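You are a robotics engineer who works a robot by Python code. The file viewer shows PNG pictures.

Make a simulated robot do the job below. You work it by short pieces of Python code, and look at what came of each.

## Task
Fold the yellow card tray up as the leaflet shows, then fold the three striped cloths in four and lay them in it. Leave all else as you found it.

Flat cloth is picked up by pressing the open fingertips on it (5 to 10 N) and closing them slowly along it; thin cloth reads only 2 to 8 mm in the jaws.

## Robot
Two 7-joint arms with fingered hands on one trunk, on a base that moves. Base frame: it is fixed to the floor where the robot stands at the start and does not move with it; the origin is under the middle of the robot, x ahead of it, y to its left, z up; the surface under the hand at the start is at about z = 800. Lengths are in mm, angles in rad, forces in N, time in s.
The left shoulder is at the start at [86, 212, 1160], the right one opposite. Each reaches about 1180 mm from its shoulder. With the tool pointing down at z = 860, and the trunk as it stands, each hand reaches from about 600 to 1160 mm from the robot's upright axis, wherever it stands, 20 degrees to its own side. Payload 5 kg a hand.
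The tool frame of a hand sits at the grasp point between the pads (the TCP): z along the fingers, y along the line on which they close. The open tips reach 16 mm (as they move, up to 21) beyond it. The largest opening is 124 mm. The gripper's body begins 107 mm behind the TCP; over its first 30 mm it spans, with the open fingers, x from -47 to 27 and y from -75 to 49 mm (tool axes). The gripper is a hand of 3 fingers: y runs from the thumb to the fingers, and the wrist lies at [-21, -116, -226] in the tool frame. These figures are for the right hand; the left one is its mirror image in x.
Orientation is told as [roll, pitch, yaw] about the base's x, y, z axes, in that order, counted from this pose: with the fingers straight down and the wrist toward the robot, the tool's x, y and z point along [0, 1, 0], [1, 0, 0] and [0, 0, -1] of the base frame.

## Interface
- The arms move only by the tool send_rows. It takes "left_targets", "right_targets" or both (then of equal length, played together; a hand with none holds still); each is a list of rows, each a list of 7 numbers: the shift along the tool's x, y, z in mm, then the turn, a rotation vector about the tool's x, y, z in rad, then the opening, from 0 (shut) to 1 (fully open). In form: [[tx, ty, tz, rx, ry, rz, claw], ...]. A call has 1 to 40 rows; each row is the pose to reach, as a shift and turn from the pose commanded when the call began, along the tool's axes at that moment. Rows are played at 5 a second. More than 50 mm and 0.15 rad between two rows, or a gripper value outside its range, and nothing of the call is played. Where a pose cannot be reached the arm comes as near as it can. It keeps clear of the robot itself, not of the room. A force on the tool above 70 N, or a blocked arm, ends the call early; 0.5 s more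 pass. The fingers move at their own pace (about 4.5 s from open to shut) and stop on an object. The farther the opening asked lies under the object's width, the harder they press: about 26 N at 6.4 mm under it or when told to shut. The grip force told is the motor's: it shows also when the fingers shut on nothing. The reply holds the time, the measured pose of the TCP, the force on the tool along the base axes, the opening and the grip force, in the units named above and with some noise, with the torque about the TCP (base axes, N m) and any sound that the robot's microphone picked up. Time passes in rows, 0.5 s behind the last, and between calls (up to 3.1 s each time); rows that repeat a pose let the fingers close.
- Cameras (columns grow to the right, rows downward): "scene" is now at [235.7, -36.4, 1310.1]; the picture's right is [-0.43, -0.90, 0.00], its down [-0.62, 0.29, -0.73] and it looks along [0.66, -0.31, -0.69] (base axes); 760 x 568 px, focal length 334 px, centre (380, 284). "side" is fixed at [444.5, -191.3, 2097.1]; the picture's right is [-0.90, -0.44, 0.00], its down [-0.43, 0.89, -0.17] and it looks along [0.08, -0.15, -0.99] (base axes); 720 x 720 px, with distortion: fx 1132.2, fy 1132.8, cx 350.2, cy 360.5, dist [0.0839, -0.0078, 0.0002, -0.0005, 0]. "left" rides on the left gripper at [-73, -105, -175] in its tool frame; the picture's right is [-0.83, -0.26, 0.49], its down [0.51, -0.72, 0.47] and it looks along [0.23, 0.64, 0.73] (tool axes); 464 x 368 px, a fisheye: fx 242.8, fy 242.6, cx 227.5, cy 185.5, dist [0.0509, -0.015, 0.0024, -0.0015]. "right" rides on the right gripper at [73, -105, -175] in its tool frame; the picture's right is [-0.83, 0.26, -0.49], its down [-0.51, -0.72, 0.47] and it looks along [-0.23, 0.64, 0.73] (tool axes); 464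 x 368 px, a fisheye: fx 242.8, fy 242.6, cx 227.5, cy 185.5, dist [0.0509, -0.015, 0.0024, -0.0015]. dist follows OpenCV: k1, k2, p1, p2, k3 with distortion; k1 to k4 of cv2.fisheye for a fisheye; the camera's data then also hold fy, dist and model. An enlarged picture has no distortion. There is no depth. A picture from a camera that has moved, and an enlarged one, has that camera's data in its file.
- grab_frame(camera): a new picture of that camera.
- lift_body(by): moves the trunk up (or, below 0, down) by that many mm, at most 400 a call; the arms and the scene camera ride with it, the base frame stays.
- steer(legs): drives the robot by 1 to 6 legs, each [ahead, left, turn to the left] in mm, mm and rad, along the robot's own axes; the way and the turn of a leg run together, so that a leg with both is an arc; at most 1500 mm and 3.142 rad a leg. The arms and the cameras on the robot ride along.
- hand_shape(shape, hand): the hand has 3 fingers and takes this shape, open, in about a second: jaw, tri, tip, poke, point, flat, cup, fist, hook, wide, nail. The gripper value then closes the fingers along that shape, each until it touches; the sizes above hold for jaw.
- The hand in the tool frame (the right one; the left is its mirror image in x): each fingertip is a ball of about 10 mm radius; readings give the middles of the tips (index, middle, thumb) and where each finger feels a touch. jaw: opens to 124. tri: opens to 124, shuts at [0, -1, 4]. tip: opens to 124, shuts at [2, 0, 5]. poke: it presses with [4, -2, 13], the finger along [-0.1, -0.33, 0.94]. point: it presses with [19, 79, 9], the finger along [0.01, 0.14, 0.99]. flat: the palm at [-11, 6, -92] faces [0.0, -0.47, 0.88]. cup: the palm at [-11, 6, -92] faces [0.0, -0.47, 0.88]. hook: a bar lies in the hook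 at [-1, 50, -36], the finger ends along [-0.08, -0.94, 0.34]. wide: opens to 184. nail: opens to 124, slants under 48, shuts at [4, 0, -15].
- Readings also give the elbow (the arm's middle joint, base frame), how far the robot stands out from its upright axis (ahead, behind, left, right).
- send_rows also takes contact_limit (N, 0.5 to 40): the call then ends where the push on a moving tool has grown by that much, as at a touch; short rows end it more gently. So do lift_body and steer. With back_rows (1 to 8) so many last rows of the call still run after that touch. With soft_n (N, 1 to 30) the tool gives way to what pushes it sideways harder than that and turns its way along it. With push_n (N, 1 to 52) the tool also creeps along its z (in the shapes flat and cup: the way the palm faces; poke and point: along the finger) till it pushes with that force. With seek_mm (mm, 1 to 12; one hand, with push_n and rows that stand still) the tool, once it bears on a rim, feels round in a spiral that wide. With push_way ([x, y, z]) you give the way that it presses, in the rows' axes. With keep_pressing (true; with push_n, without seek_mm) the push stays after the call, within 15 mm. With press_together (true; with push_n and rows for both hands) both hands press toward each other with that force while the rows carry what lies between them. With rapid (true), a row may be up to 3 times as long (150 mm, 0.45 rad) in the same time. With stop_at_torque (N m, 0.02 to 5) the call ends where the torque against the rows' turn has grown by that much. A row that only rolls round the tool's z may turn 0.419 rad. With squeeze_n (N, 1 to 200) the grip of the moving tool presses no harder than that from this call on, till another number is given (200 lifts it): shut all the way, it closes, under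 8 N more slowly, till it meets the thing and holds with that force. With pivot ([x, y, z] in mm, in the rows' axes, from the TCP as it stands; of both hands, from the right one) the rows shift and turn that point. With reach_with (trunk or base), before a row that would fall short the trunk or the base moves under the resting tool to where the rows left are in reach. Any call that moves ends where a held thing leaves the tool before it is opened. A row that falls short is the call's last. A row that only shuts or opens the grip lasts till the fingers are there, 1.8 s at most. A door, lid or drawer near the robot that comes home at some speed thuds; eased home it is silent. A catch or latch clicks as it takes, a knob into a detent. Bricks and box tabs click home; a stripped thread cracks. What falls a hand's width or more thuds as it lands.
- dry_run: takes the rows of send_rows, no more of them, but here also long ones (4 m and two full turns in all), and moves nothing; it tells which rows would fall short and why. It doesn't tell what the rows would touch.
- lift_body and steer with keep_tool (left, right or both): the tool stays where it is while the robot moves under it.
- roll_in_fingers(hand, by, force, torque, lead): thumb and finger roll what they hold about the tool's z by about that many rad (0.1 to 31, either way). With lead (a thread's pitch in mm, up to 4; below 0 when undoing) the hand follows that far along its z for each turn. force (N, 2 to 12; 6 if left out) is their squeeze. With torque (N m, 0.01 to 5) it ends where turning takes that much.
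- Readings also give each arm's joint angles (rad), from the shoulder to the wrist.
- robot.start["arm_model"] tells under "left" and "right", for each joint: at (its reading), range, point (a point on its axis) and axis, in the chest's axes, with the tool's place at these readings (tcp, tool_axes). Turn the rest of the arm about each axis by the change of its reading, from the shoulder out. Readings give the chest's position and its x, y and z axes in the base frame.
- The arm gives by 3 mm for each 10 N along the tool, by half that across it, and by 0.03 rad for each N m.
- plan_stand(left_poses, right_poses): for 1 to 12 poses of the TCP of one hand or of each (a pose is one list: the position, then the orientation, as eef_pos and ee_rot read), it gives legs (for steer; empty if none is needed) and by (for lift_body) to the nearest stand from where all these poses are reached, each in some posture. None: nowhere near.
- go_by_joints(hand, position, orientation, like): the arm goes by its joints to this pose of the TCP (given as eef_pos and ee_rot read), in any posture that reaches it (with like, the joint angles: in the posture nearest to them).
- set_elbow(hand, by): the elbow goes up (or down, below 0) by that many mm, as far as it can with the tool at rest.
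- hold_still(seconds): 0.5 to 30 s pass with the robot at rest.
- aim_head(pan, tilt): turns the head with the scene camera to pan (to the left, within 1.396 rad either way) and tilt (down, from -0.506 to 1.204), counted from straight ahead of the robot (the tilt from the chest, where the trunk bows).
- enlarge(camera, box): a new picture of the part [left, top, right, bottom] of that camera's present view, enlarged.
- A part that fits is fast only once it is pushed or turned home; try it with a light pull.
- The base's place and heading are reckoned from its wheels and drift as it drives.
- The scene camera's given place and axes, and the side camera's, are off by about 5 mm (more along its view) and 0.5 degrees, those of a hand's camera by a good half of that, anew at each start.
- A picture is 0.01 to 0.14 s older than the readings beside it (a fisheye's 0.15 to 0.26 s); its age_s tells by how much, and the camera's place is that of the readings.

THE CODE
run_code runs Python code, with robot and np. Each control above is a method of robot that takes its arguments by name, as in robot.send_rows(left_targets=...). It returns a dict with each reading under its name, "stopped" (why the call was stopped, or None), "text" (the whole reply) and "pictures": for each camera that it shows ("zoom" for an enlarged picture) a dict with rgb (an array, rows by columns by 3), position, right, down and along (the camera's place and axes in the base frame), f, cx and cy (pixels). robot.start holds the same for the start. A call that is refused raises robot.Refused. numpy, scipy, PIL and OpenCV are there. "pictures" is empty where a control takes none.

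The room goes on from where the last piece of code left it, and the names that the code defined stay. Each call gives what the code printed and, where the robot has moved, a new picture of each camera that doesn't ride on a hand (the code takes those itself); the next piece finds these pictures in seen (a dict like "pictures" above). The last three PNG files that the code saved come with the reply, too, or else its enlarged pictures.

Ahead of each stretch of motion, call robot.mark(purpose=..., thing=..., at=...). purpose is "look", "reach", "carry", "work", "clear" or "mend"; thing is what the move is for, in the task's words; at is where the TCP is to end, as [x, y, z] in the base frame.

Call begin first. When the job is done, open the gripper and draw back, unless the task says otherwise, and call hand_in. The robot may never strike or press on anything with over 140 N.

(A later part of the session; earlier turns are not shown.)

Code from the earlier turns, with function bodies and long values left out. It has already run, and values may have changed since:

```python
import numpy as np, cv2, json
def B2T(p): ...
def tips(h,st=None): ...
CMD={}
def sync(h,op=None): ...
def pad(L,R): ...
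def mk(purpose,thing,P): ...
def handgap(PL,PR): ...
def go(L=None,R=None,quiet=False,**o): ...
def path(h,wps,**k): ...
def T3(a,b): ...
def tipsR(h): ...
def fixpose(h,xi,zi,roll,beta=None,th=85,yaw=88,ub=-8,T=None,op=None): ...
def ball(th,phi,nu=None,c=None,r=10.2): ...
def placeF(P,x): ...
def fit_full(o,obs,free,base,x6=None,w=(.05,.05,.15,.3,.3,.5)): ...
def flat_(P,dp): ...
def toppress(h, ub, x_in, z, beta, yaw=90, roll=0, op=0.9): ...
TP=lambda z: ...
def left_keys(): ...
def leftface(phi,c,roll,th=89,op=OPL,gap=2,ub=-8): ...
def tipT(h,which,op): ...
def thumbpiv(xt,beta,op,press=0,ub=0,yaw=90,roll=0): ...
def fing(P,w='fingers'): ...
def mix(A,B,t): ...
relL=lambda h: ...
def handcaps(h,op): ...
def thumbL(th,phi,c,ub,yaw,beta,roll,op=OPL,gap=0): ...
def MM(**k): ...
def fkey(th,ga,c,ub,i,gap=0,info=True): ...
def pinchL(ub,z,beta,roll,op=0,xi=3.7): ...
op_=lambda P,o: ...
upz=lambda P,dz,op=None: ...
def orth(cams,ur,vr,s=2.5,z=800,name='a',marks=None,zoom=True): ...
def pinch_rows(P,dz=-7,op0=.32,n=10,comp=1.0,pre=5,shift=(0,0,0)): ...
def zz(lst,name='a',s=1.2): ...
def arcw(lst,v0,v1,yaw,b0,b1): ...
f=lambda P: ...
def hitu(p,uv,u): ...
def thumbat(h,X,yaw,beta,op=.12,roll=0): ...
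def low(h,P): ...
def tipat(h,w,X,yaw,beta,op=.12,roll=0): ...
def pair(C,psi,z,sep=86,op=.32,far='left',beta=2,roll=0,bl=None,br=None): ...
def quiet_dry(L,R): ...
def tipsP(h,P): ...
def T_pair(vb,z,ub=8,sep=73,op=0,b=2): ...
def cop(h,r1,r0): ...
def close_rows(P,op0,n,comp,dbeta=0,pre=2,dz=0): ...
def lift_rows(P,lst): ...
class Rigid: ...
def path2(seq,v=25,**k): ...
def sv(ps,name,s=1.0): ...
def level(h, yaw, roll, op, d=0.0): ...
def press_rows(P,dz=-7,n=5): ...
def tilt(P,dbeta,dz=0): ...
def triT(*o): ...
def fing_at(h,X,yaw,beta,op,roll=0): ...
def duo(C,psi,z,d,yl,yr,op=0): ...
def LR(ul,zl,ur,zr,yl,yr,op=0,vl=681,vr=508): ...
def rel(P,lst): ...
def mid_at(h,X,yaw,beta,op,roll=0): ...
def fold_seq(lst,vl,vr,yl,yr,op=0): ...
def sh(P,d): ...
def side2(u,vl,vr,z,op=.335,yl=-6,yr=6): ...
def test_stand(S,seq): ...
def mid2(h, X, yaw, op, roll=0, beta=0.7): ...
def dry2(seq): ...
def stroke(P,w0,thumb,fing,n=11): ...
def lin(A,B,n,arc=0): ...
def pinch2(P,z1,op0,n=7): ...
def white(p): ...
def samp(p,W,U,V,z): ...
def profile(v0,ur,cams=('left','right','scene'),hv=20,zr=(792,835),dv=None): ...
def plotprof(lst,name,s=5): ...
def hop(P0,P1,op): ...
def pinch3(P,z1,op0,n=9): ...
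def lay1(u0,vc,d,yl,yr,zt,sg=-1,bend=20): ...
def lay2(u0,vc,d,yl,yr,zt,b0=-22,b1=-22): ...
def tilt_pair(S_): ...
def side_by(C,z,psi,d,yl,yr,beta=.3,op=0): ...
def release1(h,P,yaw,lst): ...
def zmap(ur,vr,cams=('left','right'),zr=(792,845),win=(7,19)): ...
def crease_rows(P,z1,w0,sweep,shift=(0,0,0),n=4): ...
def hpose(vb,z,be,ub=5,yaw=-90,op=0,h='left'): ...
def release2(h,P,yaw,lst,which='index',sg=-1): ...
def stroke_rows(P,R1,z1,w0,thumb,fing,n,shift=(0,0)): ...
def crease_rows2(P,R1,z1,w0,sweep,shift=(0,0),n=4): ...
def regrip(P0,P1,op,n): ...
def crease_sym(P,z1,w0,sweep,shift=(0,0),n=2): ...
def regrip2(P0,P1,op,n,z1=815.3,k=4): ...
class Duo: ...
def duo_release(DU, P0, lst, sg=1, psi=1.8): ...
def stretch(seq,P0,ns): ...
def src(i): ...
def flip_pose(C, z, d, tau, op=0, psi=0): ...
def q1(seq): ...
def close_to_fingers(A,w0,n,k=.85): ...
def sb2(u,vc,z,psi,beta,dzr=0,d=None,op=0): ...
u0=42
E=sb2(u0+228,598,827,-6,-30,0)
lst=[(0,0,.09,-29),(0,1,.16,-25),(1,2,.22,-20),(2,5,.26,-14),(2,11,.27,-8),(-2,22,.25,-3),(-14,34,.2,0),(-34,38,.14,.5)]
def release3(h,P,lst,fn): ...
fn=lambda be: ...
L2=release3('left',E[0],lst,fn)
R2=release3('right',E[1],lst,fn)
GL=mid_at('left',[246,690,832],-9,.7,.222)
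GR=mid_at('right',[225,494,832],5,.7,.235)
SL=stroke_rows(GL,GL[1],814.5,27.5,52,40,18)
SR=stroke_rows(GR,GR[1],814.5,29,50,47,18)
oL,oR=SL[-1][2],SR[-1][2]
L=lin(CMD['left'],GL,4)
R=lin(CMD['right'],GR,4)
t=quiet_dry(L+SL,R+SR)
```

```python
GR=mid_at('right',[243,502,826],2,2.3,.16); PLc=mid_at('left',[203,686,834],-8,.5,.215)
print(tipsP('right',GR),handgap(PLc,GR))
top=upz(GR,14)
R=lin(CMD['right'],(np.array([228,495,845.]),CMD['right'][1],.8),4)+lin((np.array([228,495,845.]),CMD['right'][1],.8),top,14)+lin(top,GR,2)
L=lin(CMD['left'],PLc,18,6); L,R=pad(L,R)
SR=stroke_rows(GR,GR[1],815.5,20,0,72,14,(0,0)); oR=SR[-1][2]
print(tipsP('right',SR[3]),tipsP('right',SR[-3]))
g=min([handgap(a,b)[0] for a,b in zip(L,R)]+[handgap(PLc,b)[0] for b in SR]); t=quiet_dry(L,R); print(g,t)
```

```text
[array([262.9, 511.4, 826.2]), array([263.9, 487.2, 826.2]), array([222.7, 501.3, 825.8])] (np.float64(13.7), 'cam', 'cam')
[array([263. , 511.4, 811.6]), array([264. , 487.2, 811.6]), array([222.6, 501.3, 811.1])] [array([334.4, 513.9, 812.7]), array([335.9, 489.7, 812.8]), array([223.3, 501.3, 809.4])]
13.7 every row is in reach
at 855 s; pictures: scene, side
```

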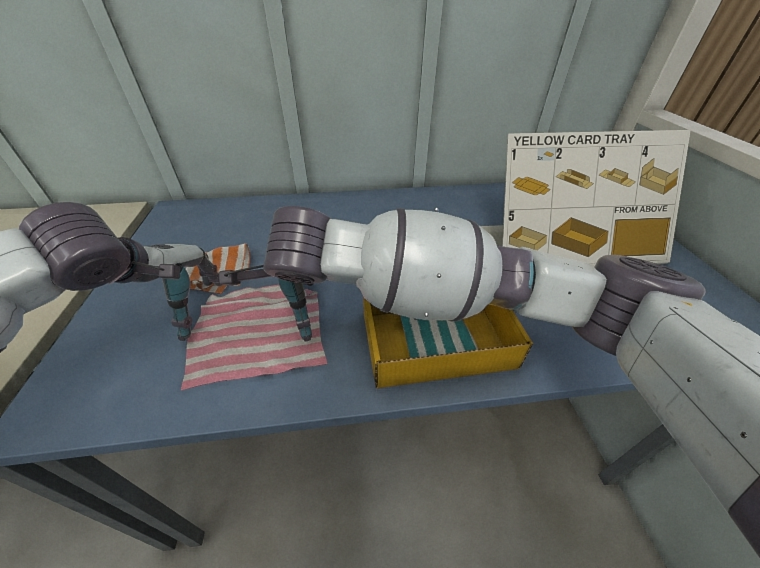

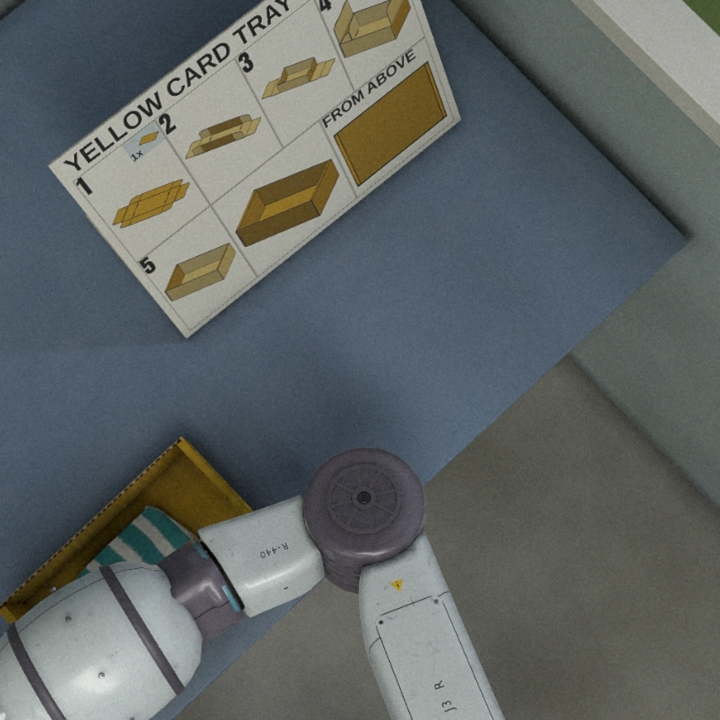

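```python
GR=mid_at('right',[240,498,826],1,2.3,.16); top=upz(GR,14); PLc=mid_at('left',[203,687,834],-8,.5,.215)
W1=(np.array([228,495,845.]),CMD['right'][1],.8)
R=lin(CMD['right'],W1,4)+lin(W1,top,14)+lin(top,GR,2)
L=lin(CMD['left'],PLc,18,6); L,R=pad(L,R)
SR=stroke_rows(GR,GR[1],815.5,20,0,76,15,(0,0)); oR=SR[-1][2]
g=min([handgap(a,b)[0] for a,b in zip(L,R)]+[handgap(PLc,b)[0] for b in SR]); print(g)
assert g>10
mk('mend','pink striped cloth',R); r=go(L,R,quiet=True)
if not r['stopped']:
    mk('mend','pink striped cloth',SR)
    r=go(None,SR,push_n=6); sync('right',oR)
zz([('scene',[200,580,810],180),('left',[280,520,810],90),('right',[280,530,810],90)],'a',1.1)
orth(['scene','left','right'],(50,370),(430,730),s=2.0,z=800,name='b')
```

```text
15.4
t 864.0 stopped None
  left T [204.14 686.35 838.8 ] rpy [ 0.   -0.69 -7.75] F [-0.22  0.01 -0.1 ] w 26.7 g 0.1 elb [-207. 1052. 1053.]
  right T [278.49 498.56 833.7 ] rpy [-0.11 -2.29  0.73] F [-0.98  0.01 -0.4 ] w 96.9 g 0.2 elb [ 19.  58. 992.]
   > right joints allow a turn about the tool's z of: [1.745, -4.014]
at 864 s; pictures: scene, side, a.png, b.png
```

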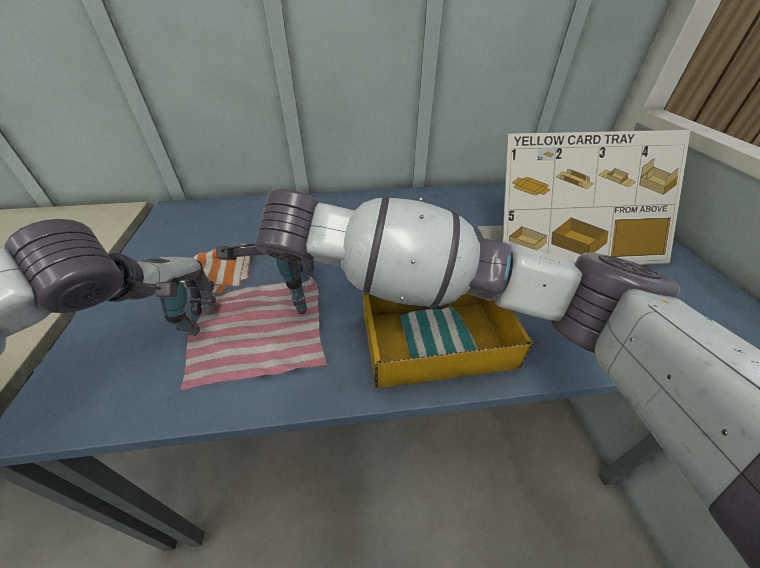

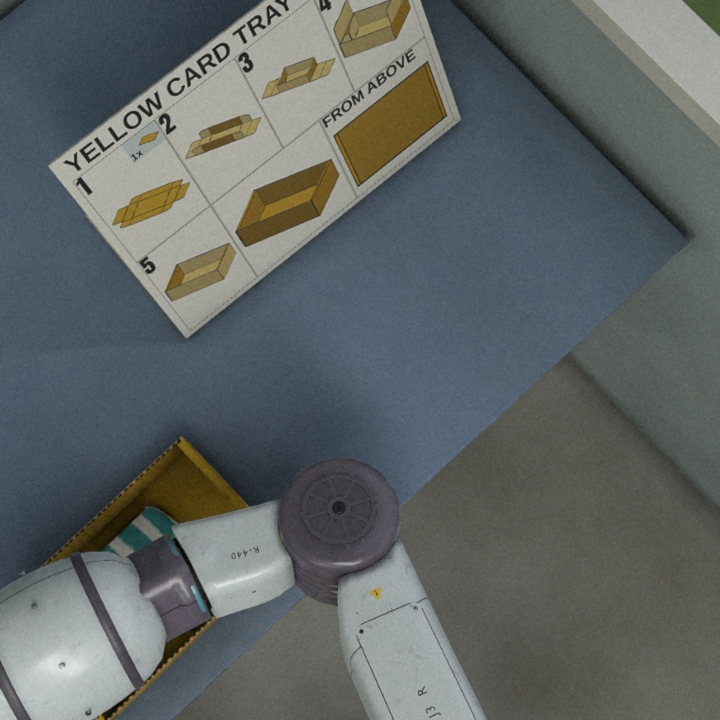

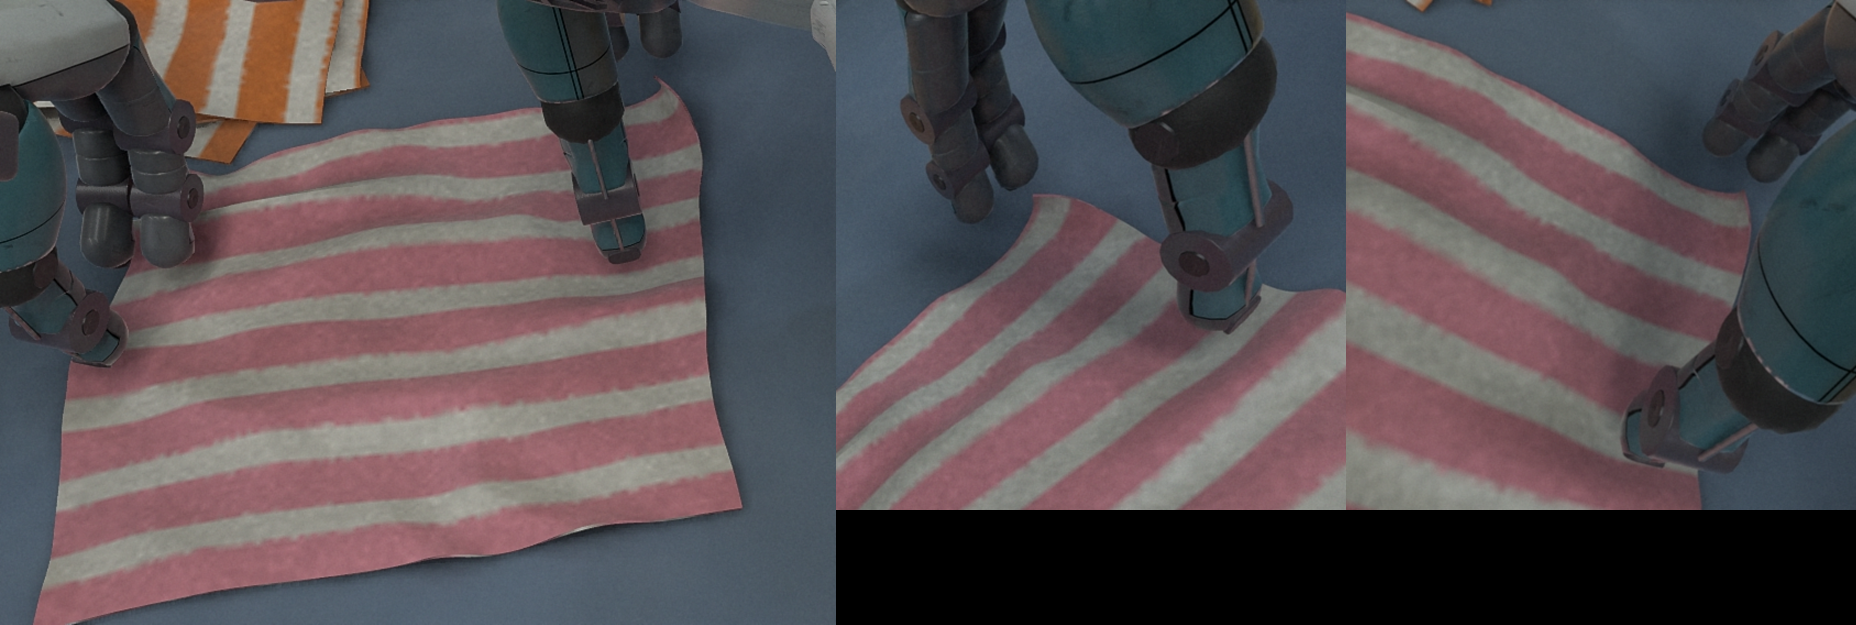

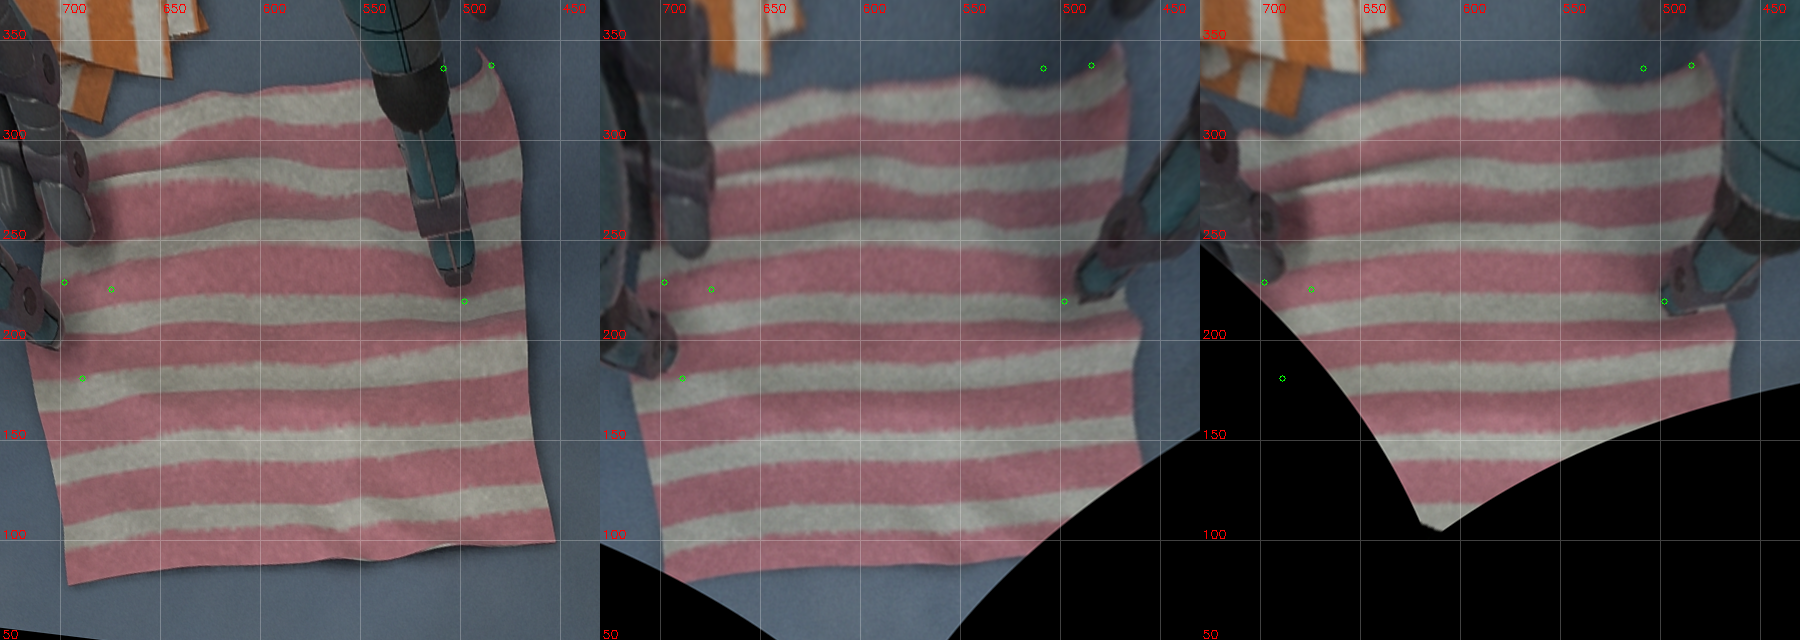

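```python
PL=mid_at('left',[202,690,822],-1.8,.5,.21); PR=mid_at('right',[212.5,492,822],7.2,.55,.21)
print(tipsP('left',PL),tipsP('right',PR),handgap(PL,PR))
R=lin(CMD['right'],upz(PR,10),12,6)+lin(upz(PR,10),PR,2); L=lin(CMD['left'],upz(PL,10),12)+lin(upz(PL,10),PL,2)
g=min(handgap(a,b)[0] for a,b in zip(L,R)); print(g); assert g>8
mk('reach','pink striped cloth',L)
FREE=go(L,R); sync('left',.21); sync('right',.21)
print(np.round(B2T(tips('left')),1),np.round(B2T(tips('right')),1))
orth(['left','right','scene'],(140,280),(650,740),s=5,z=801,name='a')
orth(['left','right','scene'],(140,280),(450,540),s=5,z=801,name='b')
zz([('scene',[200,580,810],170)],'c',1.3)
```

```text
[array([225. , 680.6, 821.6]), array([226. , 704.7, 821.6]), array([178.7, 690.7, 822.4])] [array([234.5, 503.6, 821.6]), array([237.7, 479.6, 821.6]), array([189.3, 489.1, 822.4])] (np.float64(13.5), 'cam', 'cam')
13.3
t 867.4 stopped None
  left T [202.69 688.99 826.7 ] rpy [-0.29 -0.57 -1.79] F [-0.13  0.05 -0.1 ] w 26.7 g 0.1 elb [-205. 1050. 1048.]
  right T [212.88 491.52 826.8 ] rpy [ 0.11 -0.57  7.55] F [-0.68 -0.18 -0.4 ] w 27.0 g 0.0 elb [  3.  28. 981.]
   > left joints allow a turn about the tool's z of: [3.84, -1.92]
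   > right joints allow a turn about the tool's z of: [1.745, -4.014]
[[225.1 679.  822.1]
 [226.2 702.9 821.8]
 [179.  689.1 822.8]] [[233.5 502.7 823.3]
 [236.9 479.5 822.1]
 [190.4 487.7 823.6]]
at 867 s; pictures: scene, side, a.png, b.png, c.png
```

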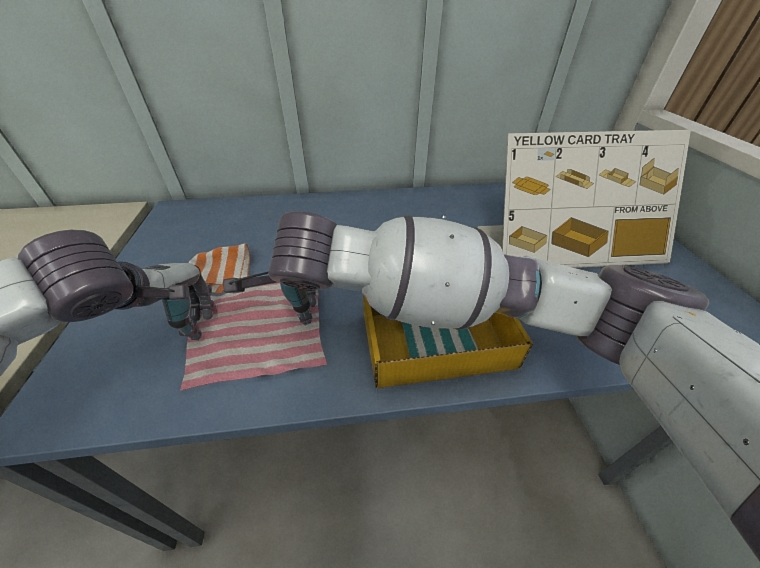

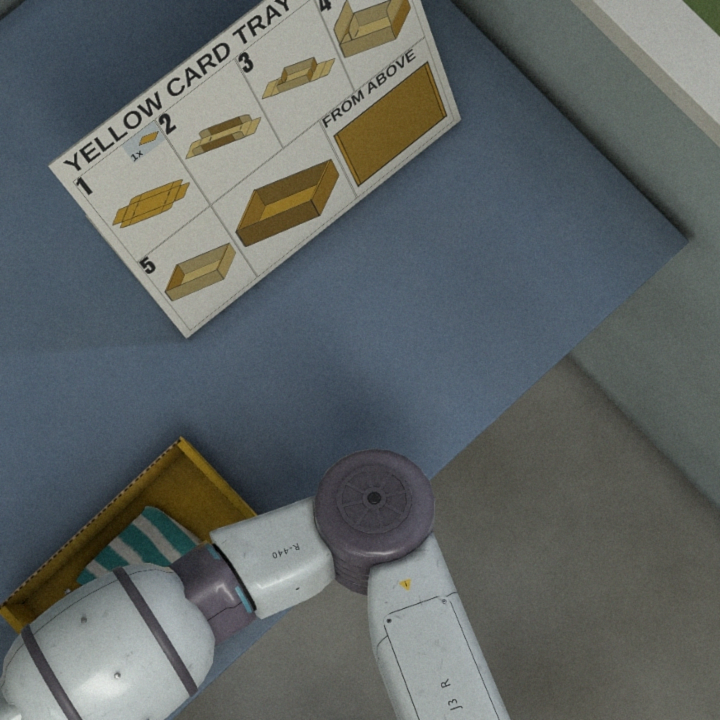

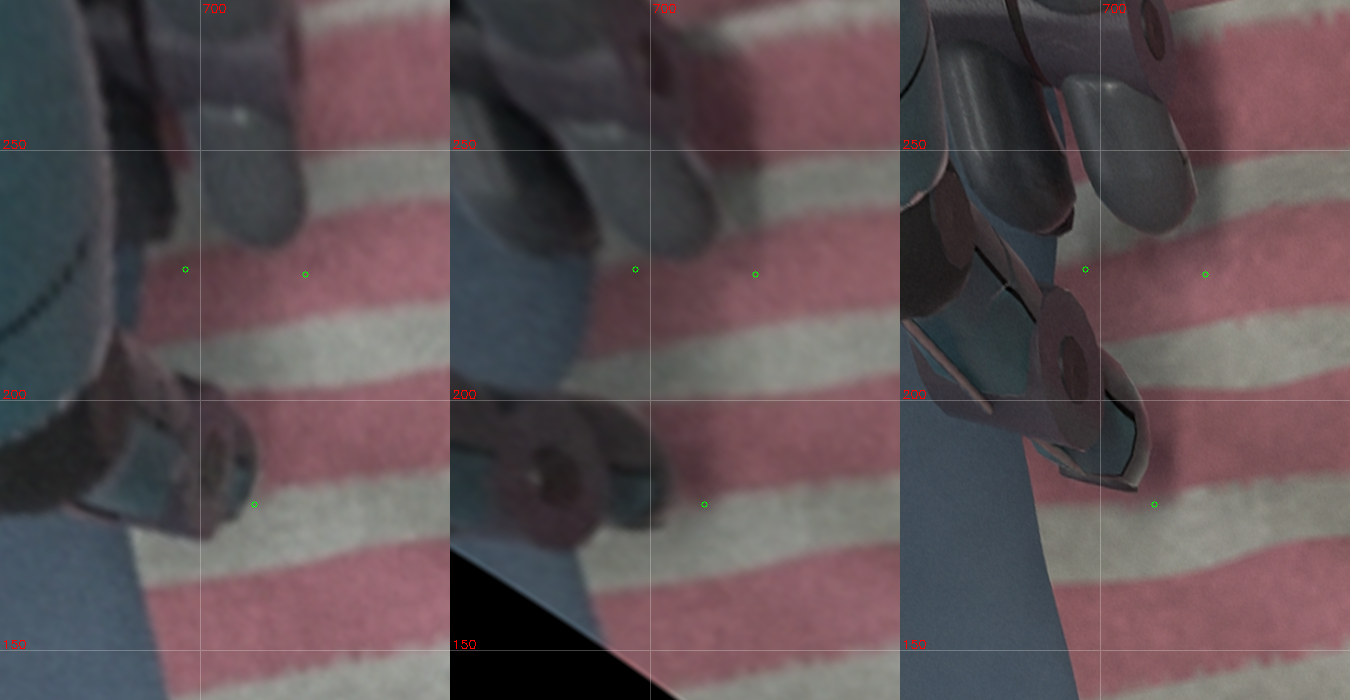

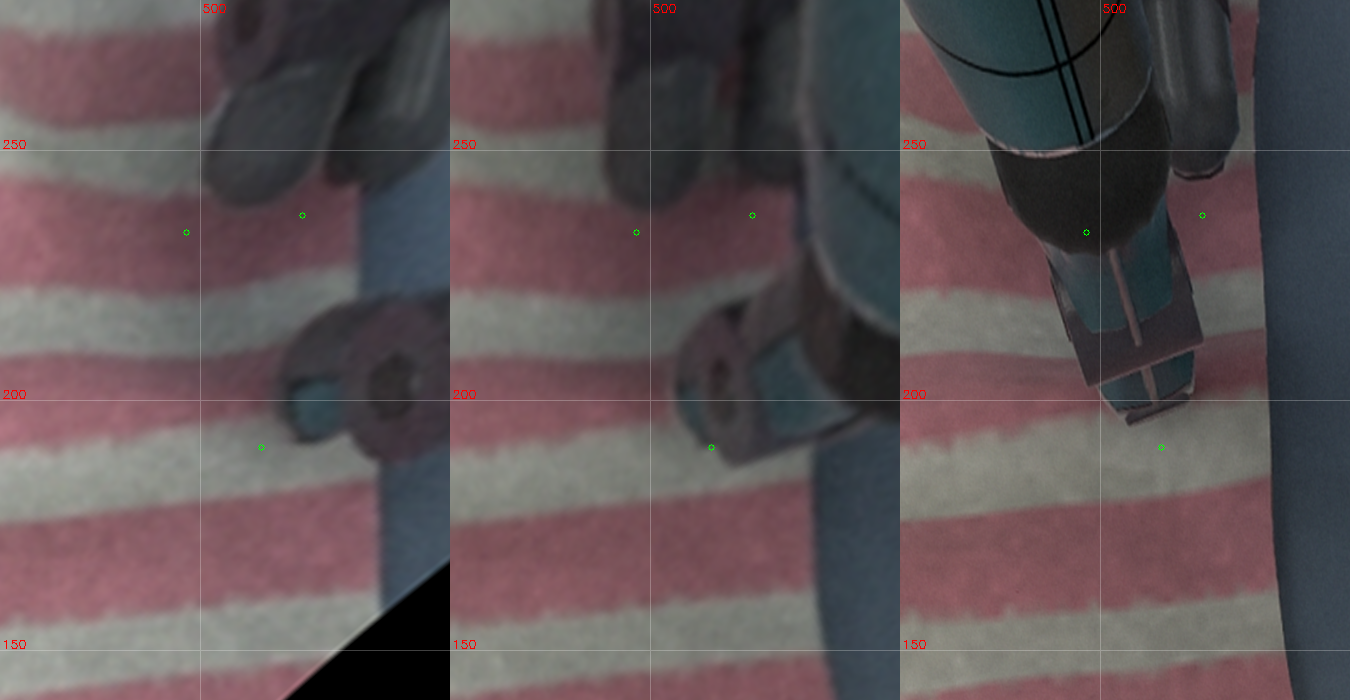

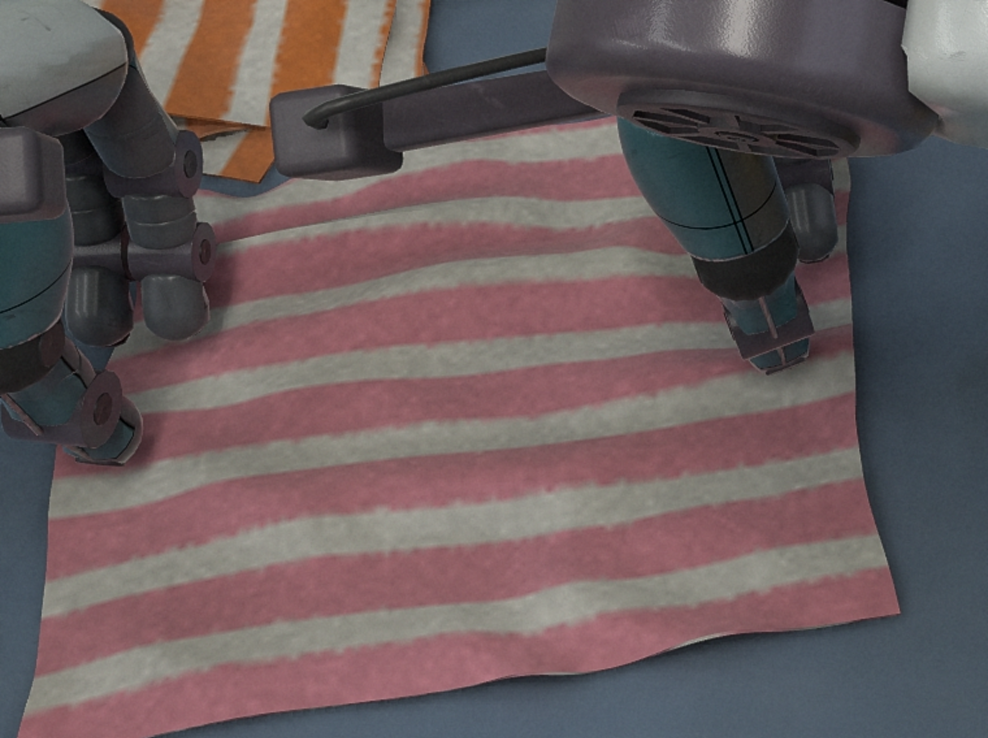

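```python
def crease_sym2(P,z1,w0,sweep,shift=(0,0),n=3,k=.5):
    A=(np.array([P[0][0]+shift[0],P[0][1]+shift[1],z1]),P[1],w0/124); S_=stroke(A,w0,-sweep*k,-sweep*(1-k),n)
    B=(np.array([A[0][0],A[0][1],P[0][2]-1]),P[1],w0/124)
    return [B,B]+lin(B,A,2)+[A]+S_+[S_[-1],S_[-1],upz(S_[-1],14),upz(S_[-1],30)]
L=crease_sym2(CMD['left'],814.5,25,12,(-.3,0)); R=crease_sym2(CMD['right'],814.5,21,10,(3,.5)); oL,oR=L[-1][2],R[-1][2]
print(tipsP('left',L[4]),tipsP('right',R[4]))
mk('work','pink striped cloth',L)
r=go(L,R,push_n=7.5); sync('left',oL); sync('right',oR)
orth(['left','right','scene'],(140,280),(650,740),s=5,z=801,name='a')
orth(['left','right','scene'],(140,280),(450,540),s=5,z=801,name='b')
zz([('scene',[200,580,810],170),('left',[210,490,805],50),('right',[200,690,805],50)],'c',1.1)
```

```text
[array([224.5, 679.6, 809.9]), array([225.4, 703.8, 809.8]), array([179.1, 689.7, 810.6])] [array([234.9, 503.3, 810. ]), array([238.3, 479.4, 809.9]), array([194.8, 489.2, 810.7])]
t 871.0 stopped stopped in row 12 (left hand): the held thing left the tool; the commanded pose is now the measured one
  left T [203.12 689.5  822.3 ] rpy [-0.29 -0.57 -1.79] F [ 0.09  0.04 -0.1 ] w 13.6 g 0.1 elb [-206. 1049. 1043.]
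  right T [216.59 492.77 821.6 ] rpy [ 0.11 -0.57  7.55] F [-0.72 -0.09 -0.5 ] w 11.6 g 0.1 elb [  1.  30. 974.]
   > left joints allow a turn about the tool's z of: [3.84, -1.92]
   > right joints allow a turn about the tool's z of: [1.745, -4.014]
   > stopped in row 12 (left hand): the held thing left the tool; the commanded pose is now the measured one
at 871 s; pictures: scene, side, a.png, b.png, c.png
```

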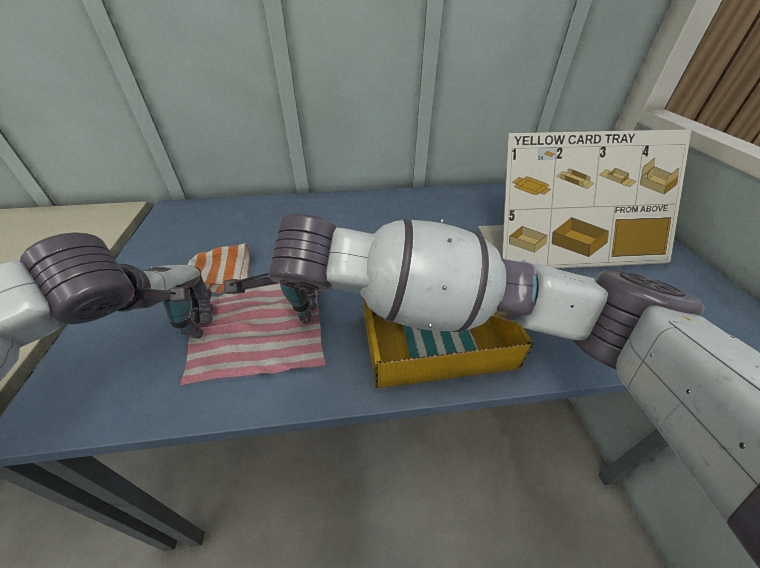

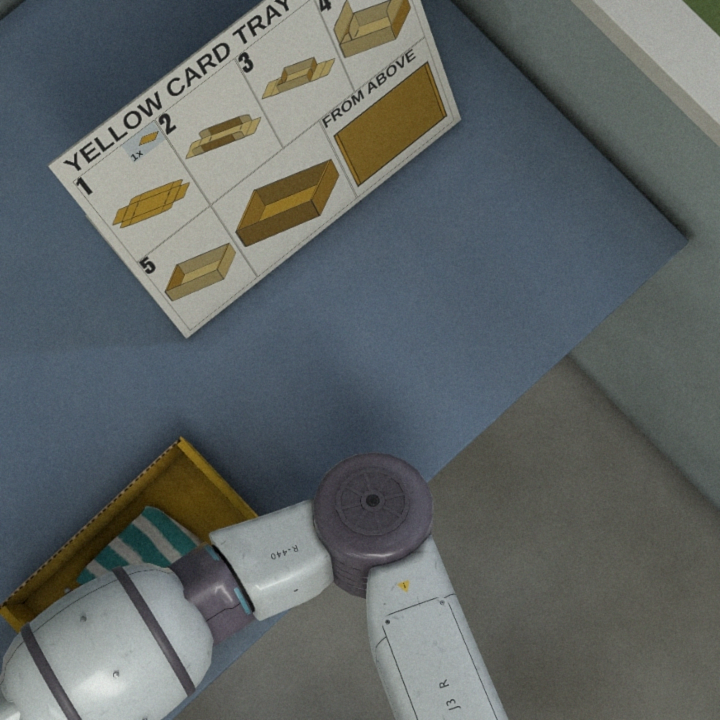

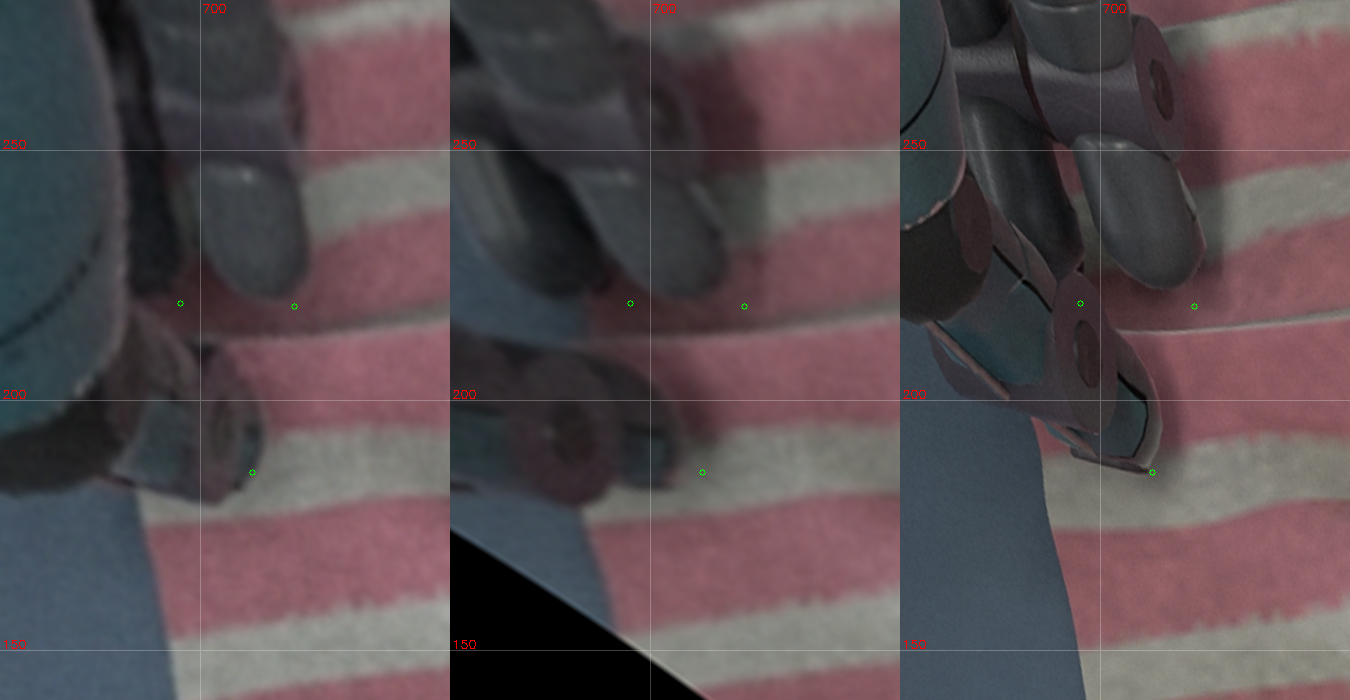

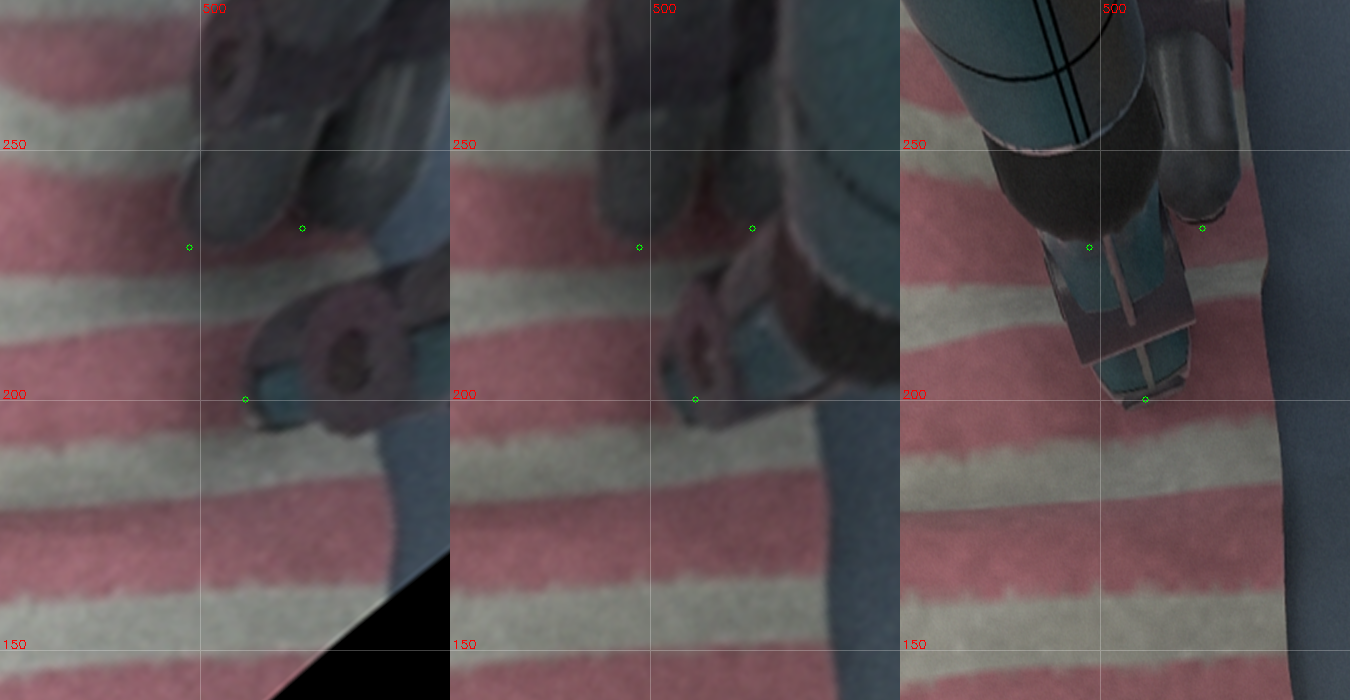

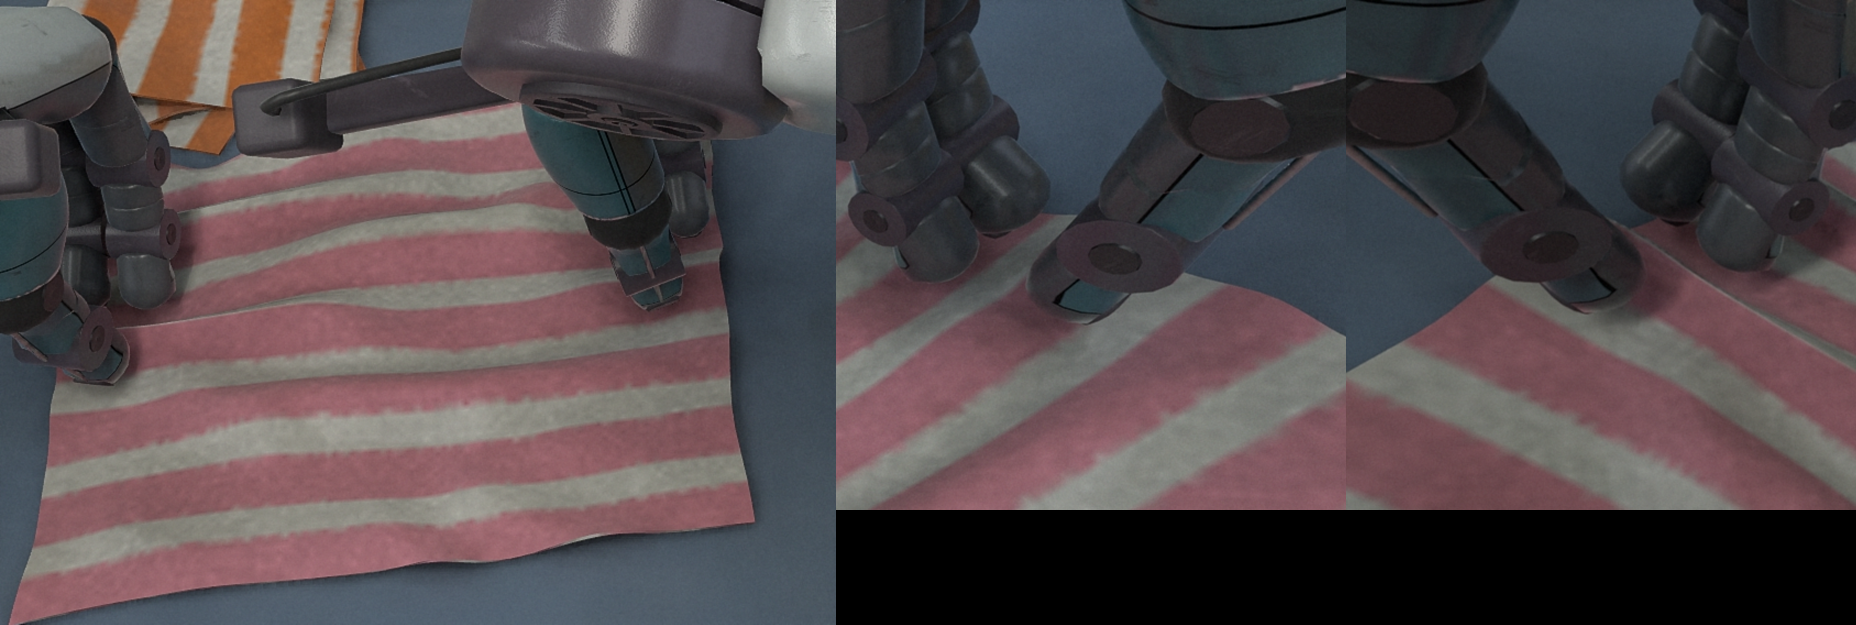

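```python
PL=mid_at('left',[204,690,811],-1.8,.5,.165); PR=mid_at('right',[213,492,811],7.4,.55,.2)
print(tipsP('left',PL),tipsP('right',PR))
L=regrip(CMD['left'],PL,.165,7); R=regrip(CMD['right'],PR,.2,7)
mk('reach','pink striped cloth',L)
r=go(L[:2]+[L[1]],R[:2]+[R[1]],quiet=True); print(r['left_width'],r['right_width'])
mk('work','pink striped cloth',L)
r=go(L[2:],R[2:],push_n=7); CMD['left']=op_(CMD['left'],0); CMD['right']=op_(CMD['right'],0); print(r['left_fingertips'],r['right_fingertips'])
orth(['scene','left','right'],(60,350),(440,740),s=2.0,z=800,name='b')
zz([('scene',[200,580,810],170),('left',[210,500,810],55),('right',[200,680,810],55)],'c',1.1)
```

```text
[array([224.3, 680.7, 810.6]), array([225.2, 704.8, 810.6]), array([183.4, 690.6, 811.4])] [array([234.4, 503.6, 810.6]), array([237.7, 479.6, 810.6]), array([190.4, 489.1, 811.4])]
20.6 22.6
t 875.8 stopped None
  left T [203.66 689.51 812.8 ] rpy [-0.29 -0.97 -1.68] F [-0.37 -0.16  7.4 ] w 6.7 g 25.4 elb [-207. 1048. 1039.]
  right T [213.26 491.9  812.5 ] rpy [ 0.23 -0.92  7.43] F [0.3  0.56 6.  ] w 6.7 g 25.7 elb [ -3.  28. 966.]
   > left_mean force: [-0.3, 0.14, 6.95]
   > right_mean force: [-0.9, -0.31, 6.63]
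   > right_touch: [[12.8, 9.8, 14.8], -, [4.3, -11.2, 14.1]]
   > left joints allow a turn about the tool's z of: [3.84, -1.92]
   > right joints allow a turn about the tool's z of: [1.745, -4.014]
[[-9.1, 10.8, 4.9], [14.3, 10.3, 3.0], [-1.1, -7.0, 1.4]] [[9.8, 10.6, 4.0], [-16.5, 10.1, 2.7], [0.5, -6.5, 2.3]]
at 876 s; pictures: scene, side, b.png, c.png
```

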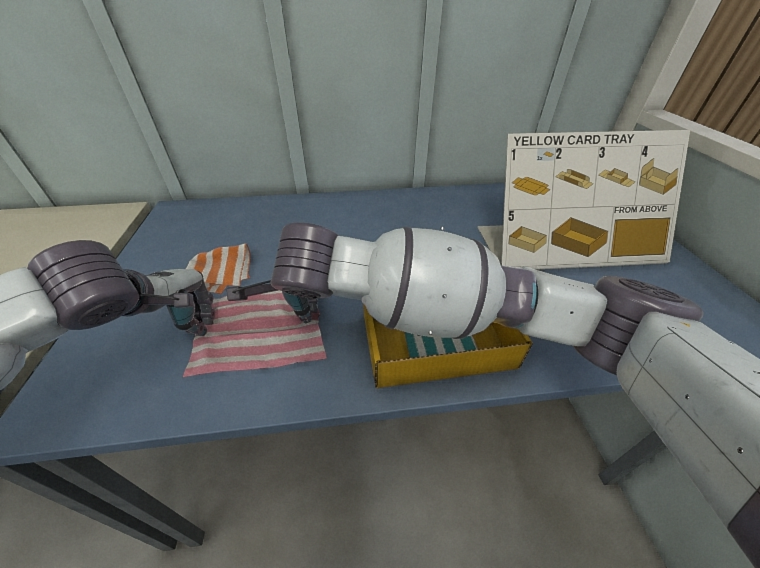

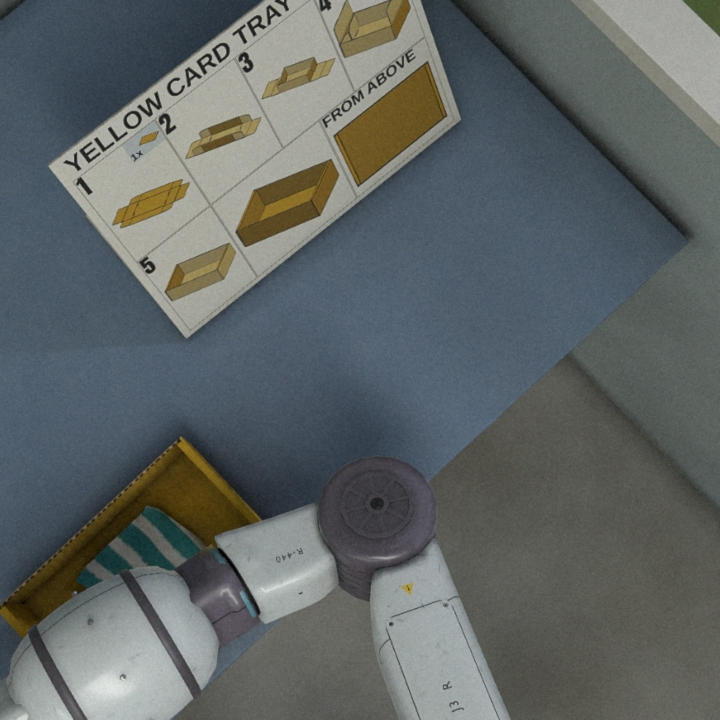

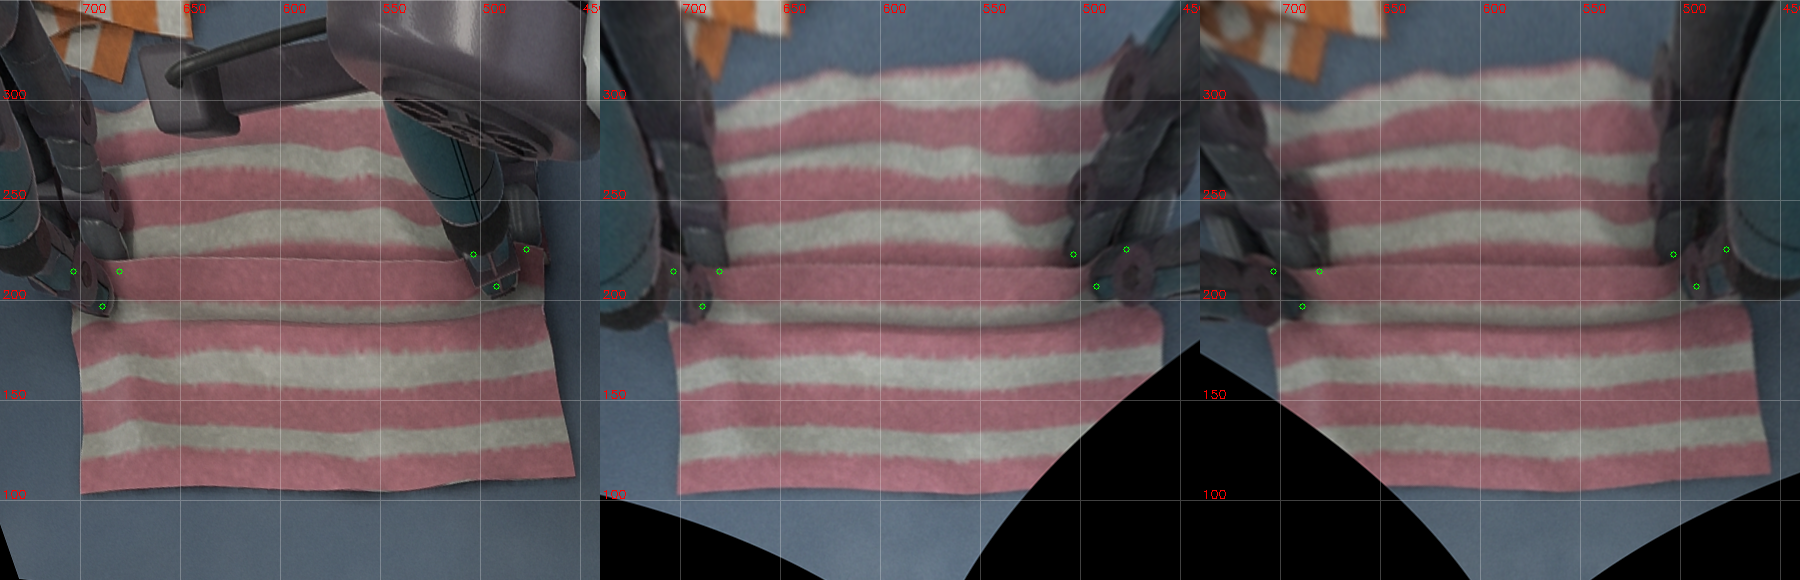

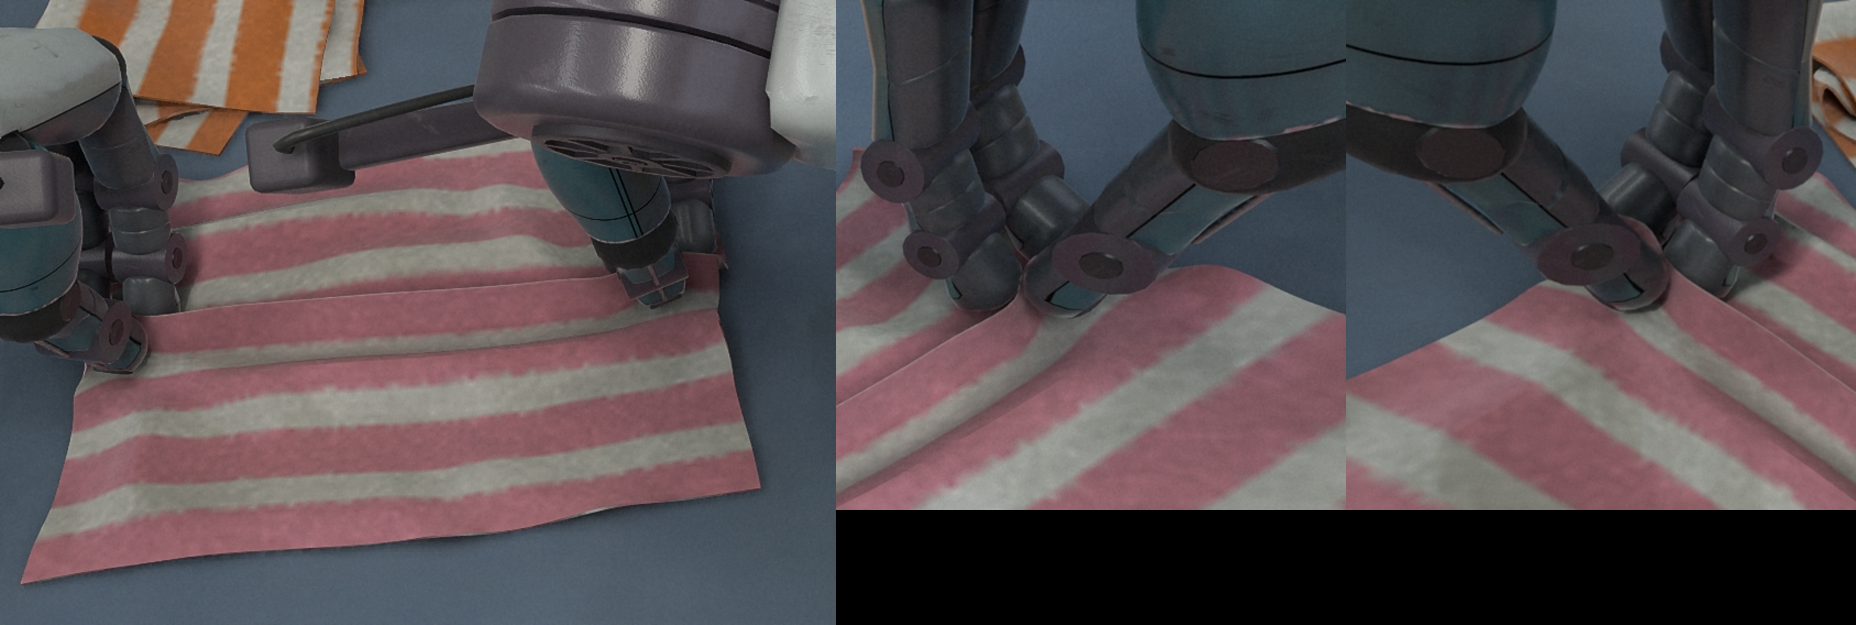

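```python
L=[upz(CMD['left'],z) for z in (6,13,22,32,46)]; R=[upz(CMD['right'],z) for z in (6,13,22,32,46)]
mk('work','pink striped cloth',L)
pl,pr=CMD['left'][0],CMD['right'][0]; d0=np.linalg.norm((pl-pr)[:2]); psi0=-np.degrees(np.arctan2(pl[0]-pr[0],pl[1]-pr[1])); print(d0,psi0)
YL,YR=-1.7-psi0,7.43-psi0; d1=d0+1.5
seqA=[side_by((214,589),905,2,d1,YL,YR,0),side_by((250,565),950,1,d1,YL,YR,-3),side_by((305,495),950,0,d1,YL,YR,-12),side_by((322,410),938,0,d1,YL,YR,-22)]
L2=path('left',[s[0] for s in seqA],v=19,start=L[-1]); R2=path('right',[s[1] for s in seqA],n=len(L2),start=R[-1]); L+=L2; R+=R2
t=quiet_dry(L,R); print(t,len(L),len(R),min(handgap(a,b)[0] for a,b in zip(L,R)))
if t.startswith('every'):
    mk('work','pink striped cloth',L)
    r=go(L,R); 
    if not r['stopped']: sync('left',0); sync('right',0)
    zz([('scene',[322,410,865],165),('left',[322,400,870],130),('right',[322,420,870],130)],'a',1.0)
    zz([('scene',[322,515,870],95),('scene',[322,305,870],95)],'b',1.0)
```

```text
197.84764340269516 2.7815931079632965
every row is in reach 22 22 14.5
t 880.7 stopped None
  left T [322.65 508.72 932.2 ] rpy [-1.78 22.12 -4.77] F [-0.05 -0.89  0.  ] w 2.6 g 25.9 elb [  10.  852. 1069.]
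  right T [322.33 310.89 934.3 ] rpy [ 1.55 22.17  4.85] F [-0.21  1.76 -0.9 ] w 6.4 g 26.3 elb [   5.  -18. 1052.]
   > left joints allow a turn about the tool's z of: [2.094, -2.094]
   > right joints allow a turn about the tool's z of: [2.094, -2.094]
at 886 s; pictures: scene, side, a.png, b.png
```

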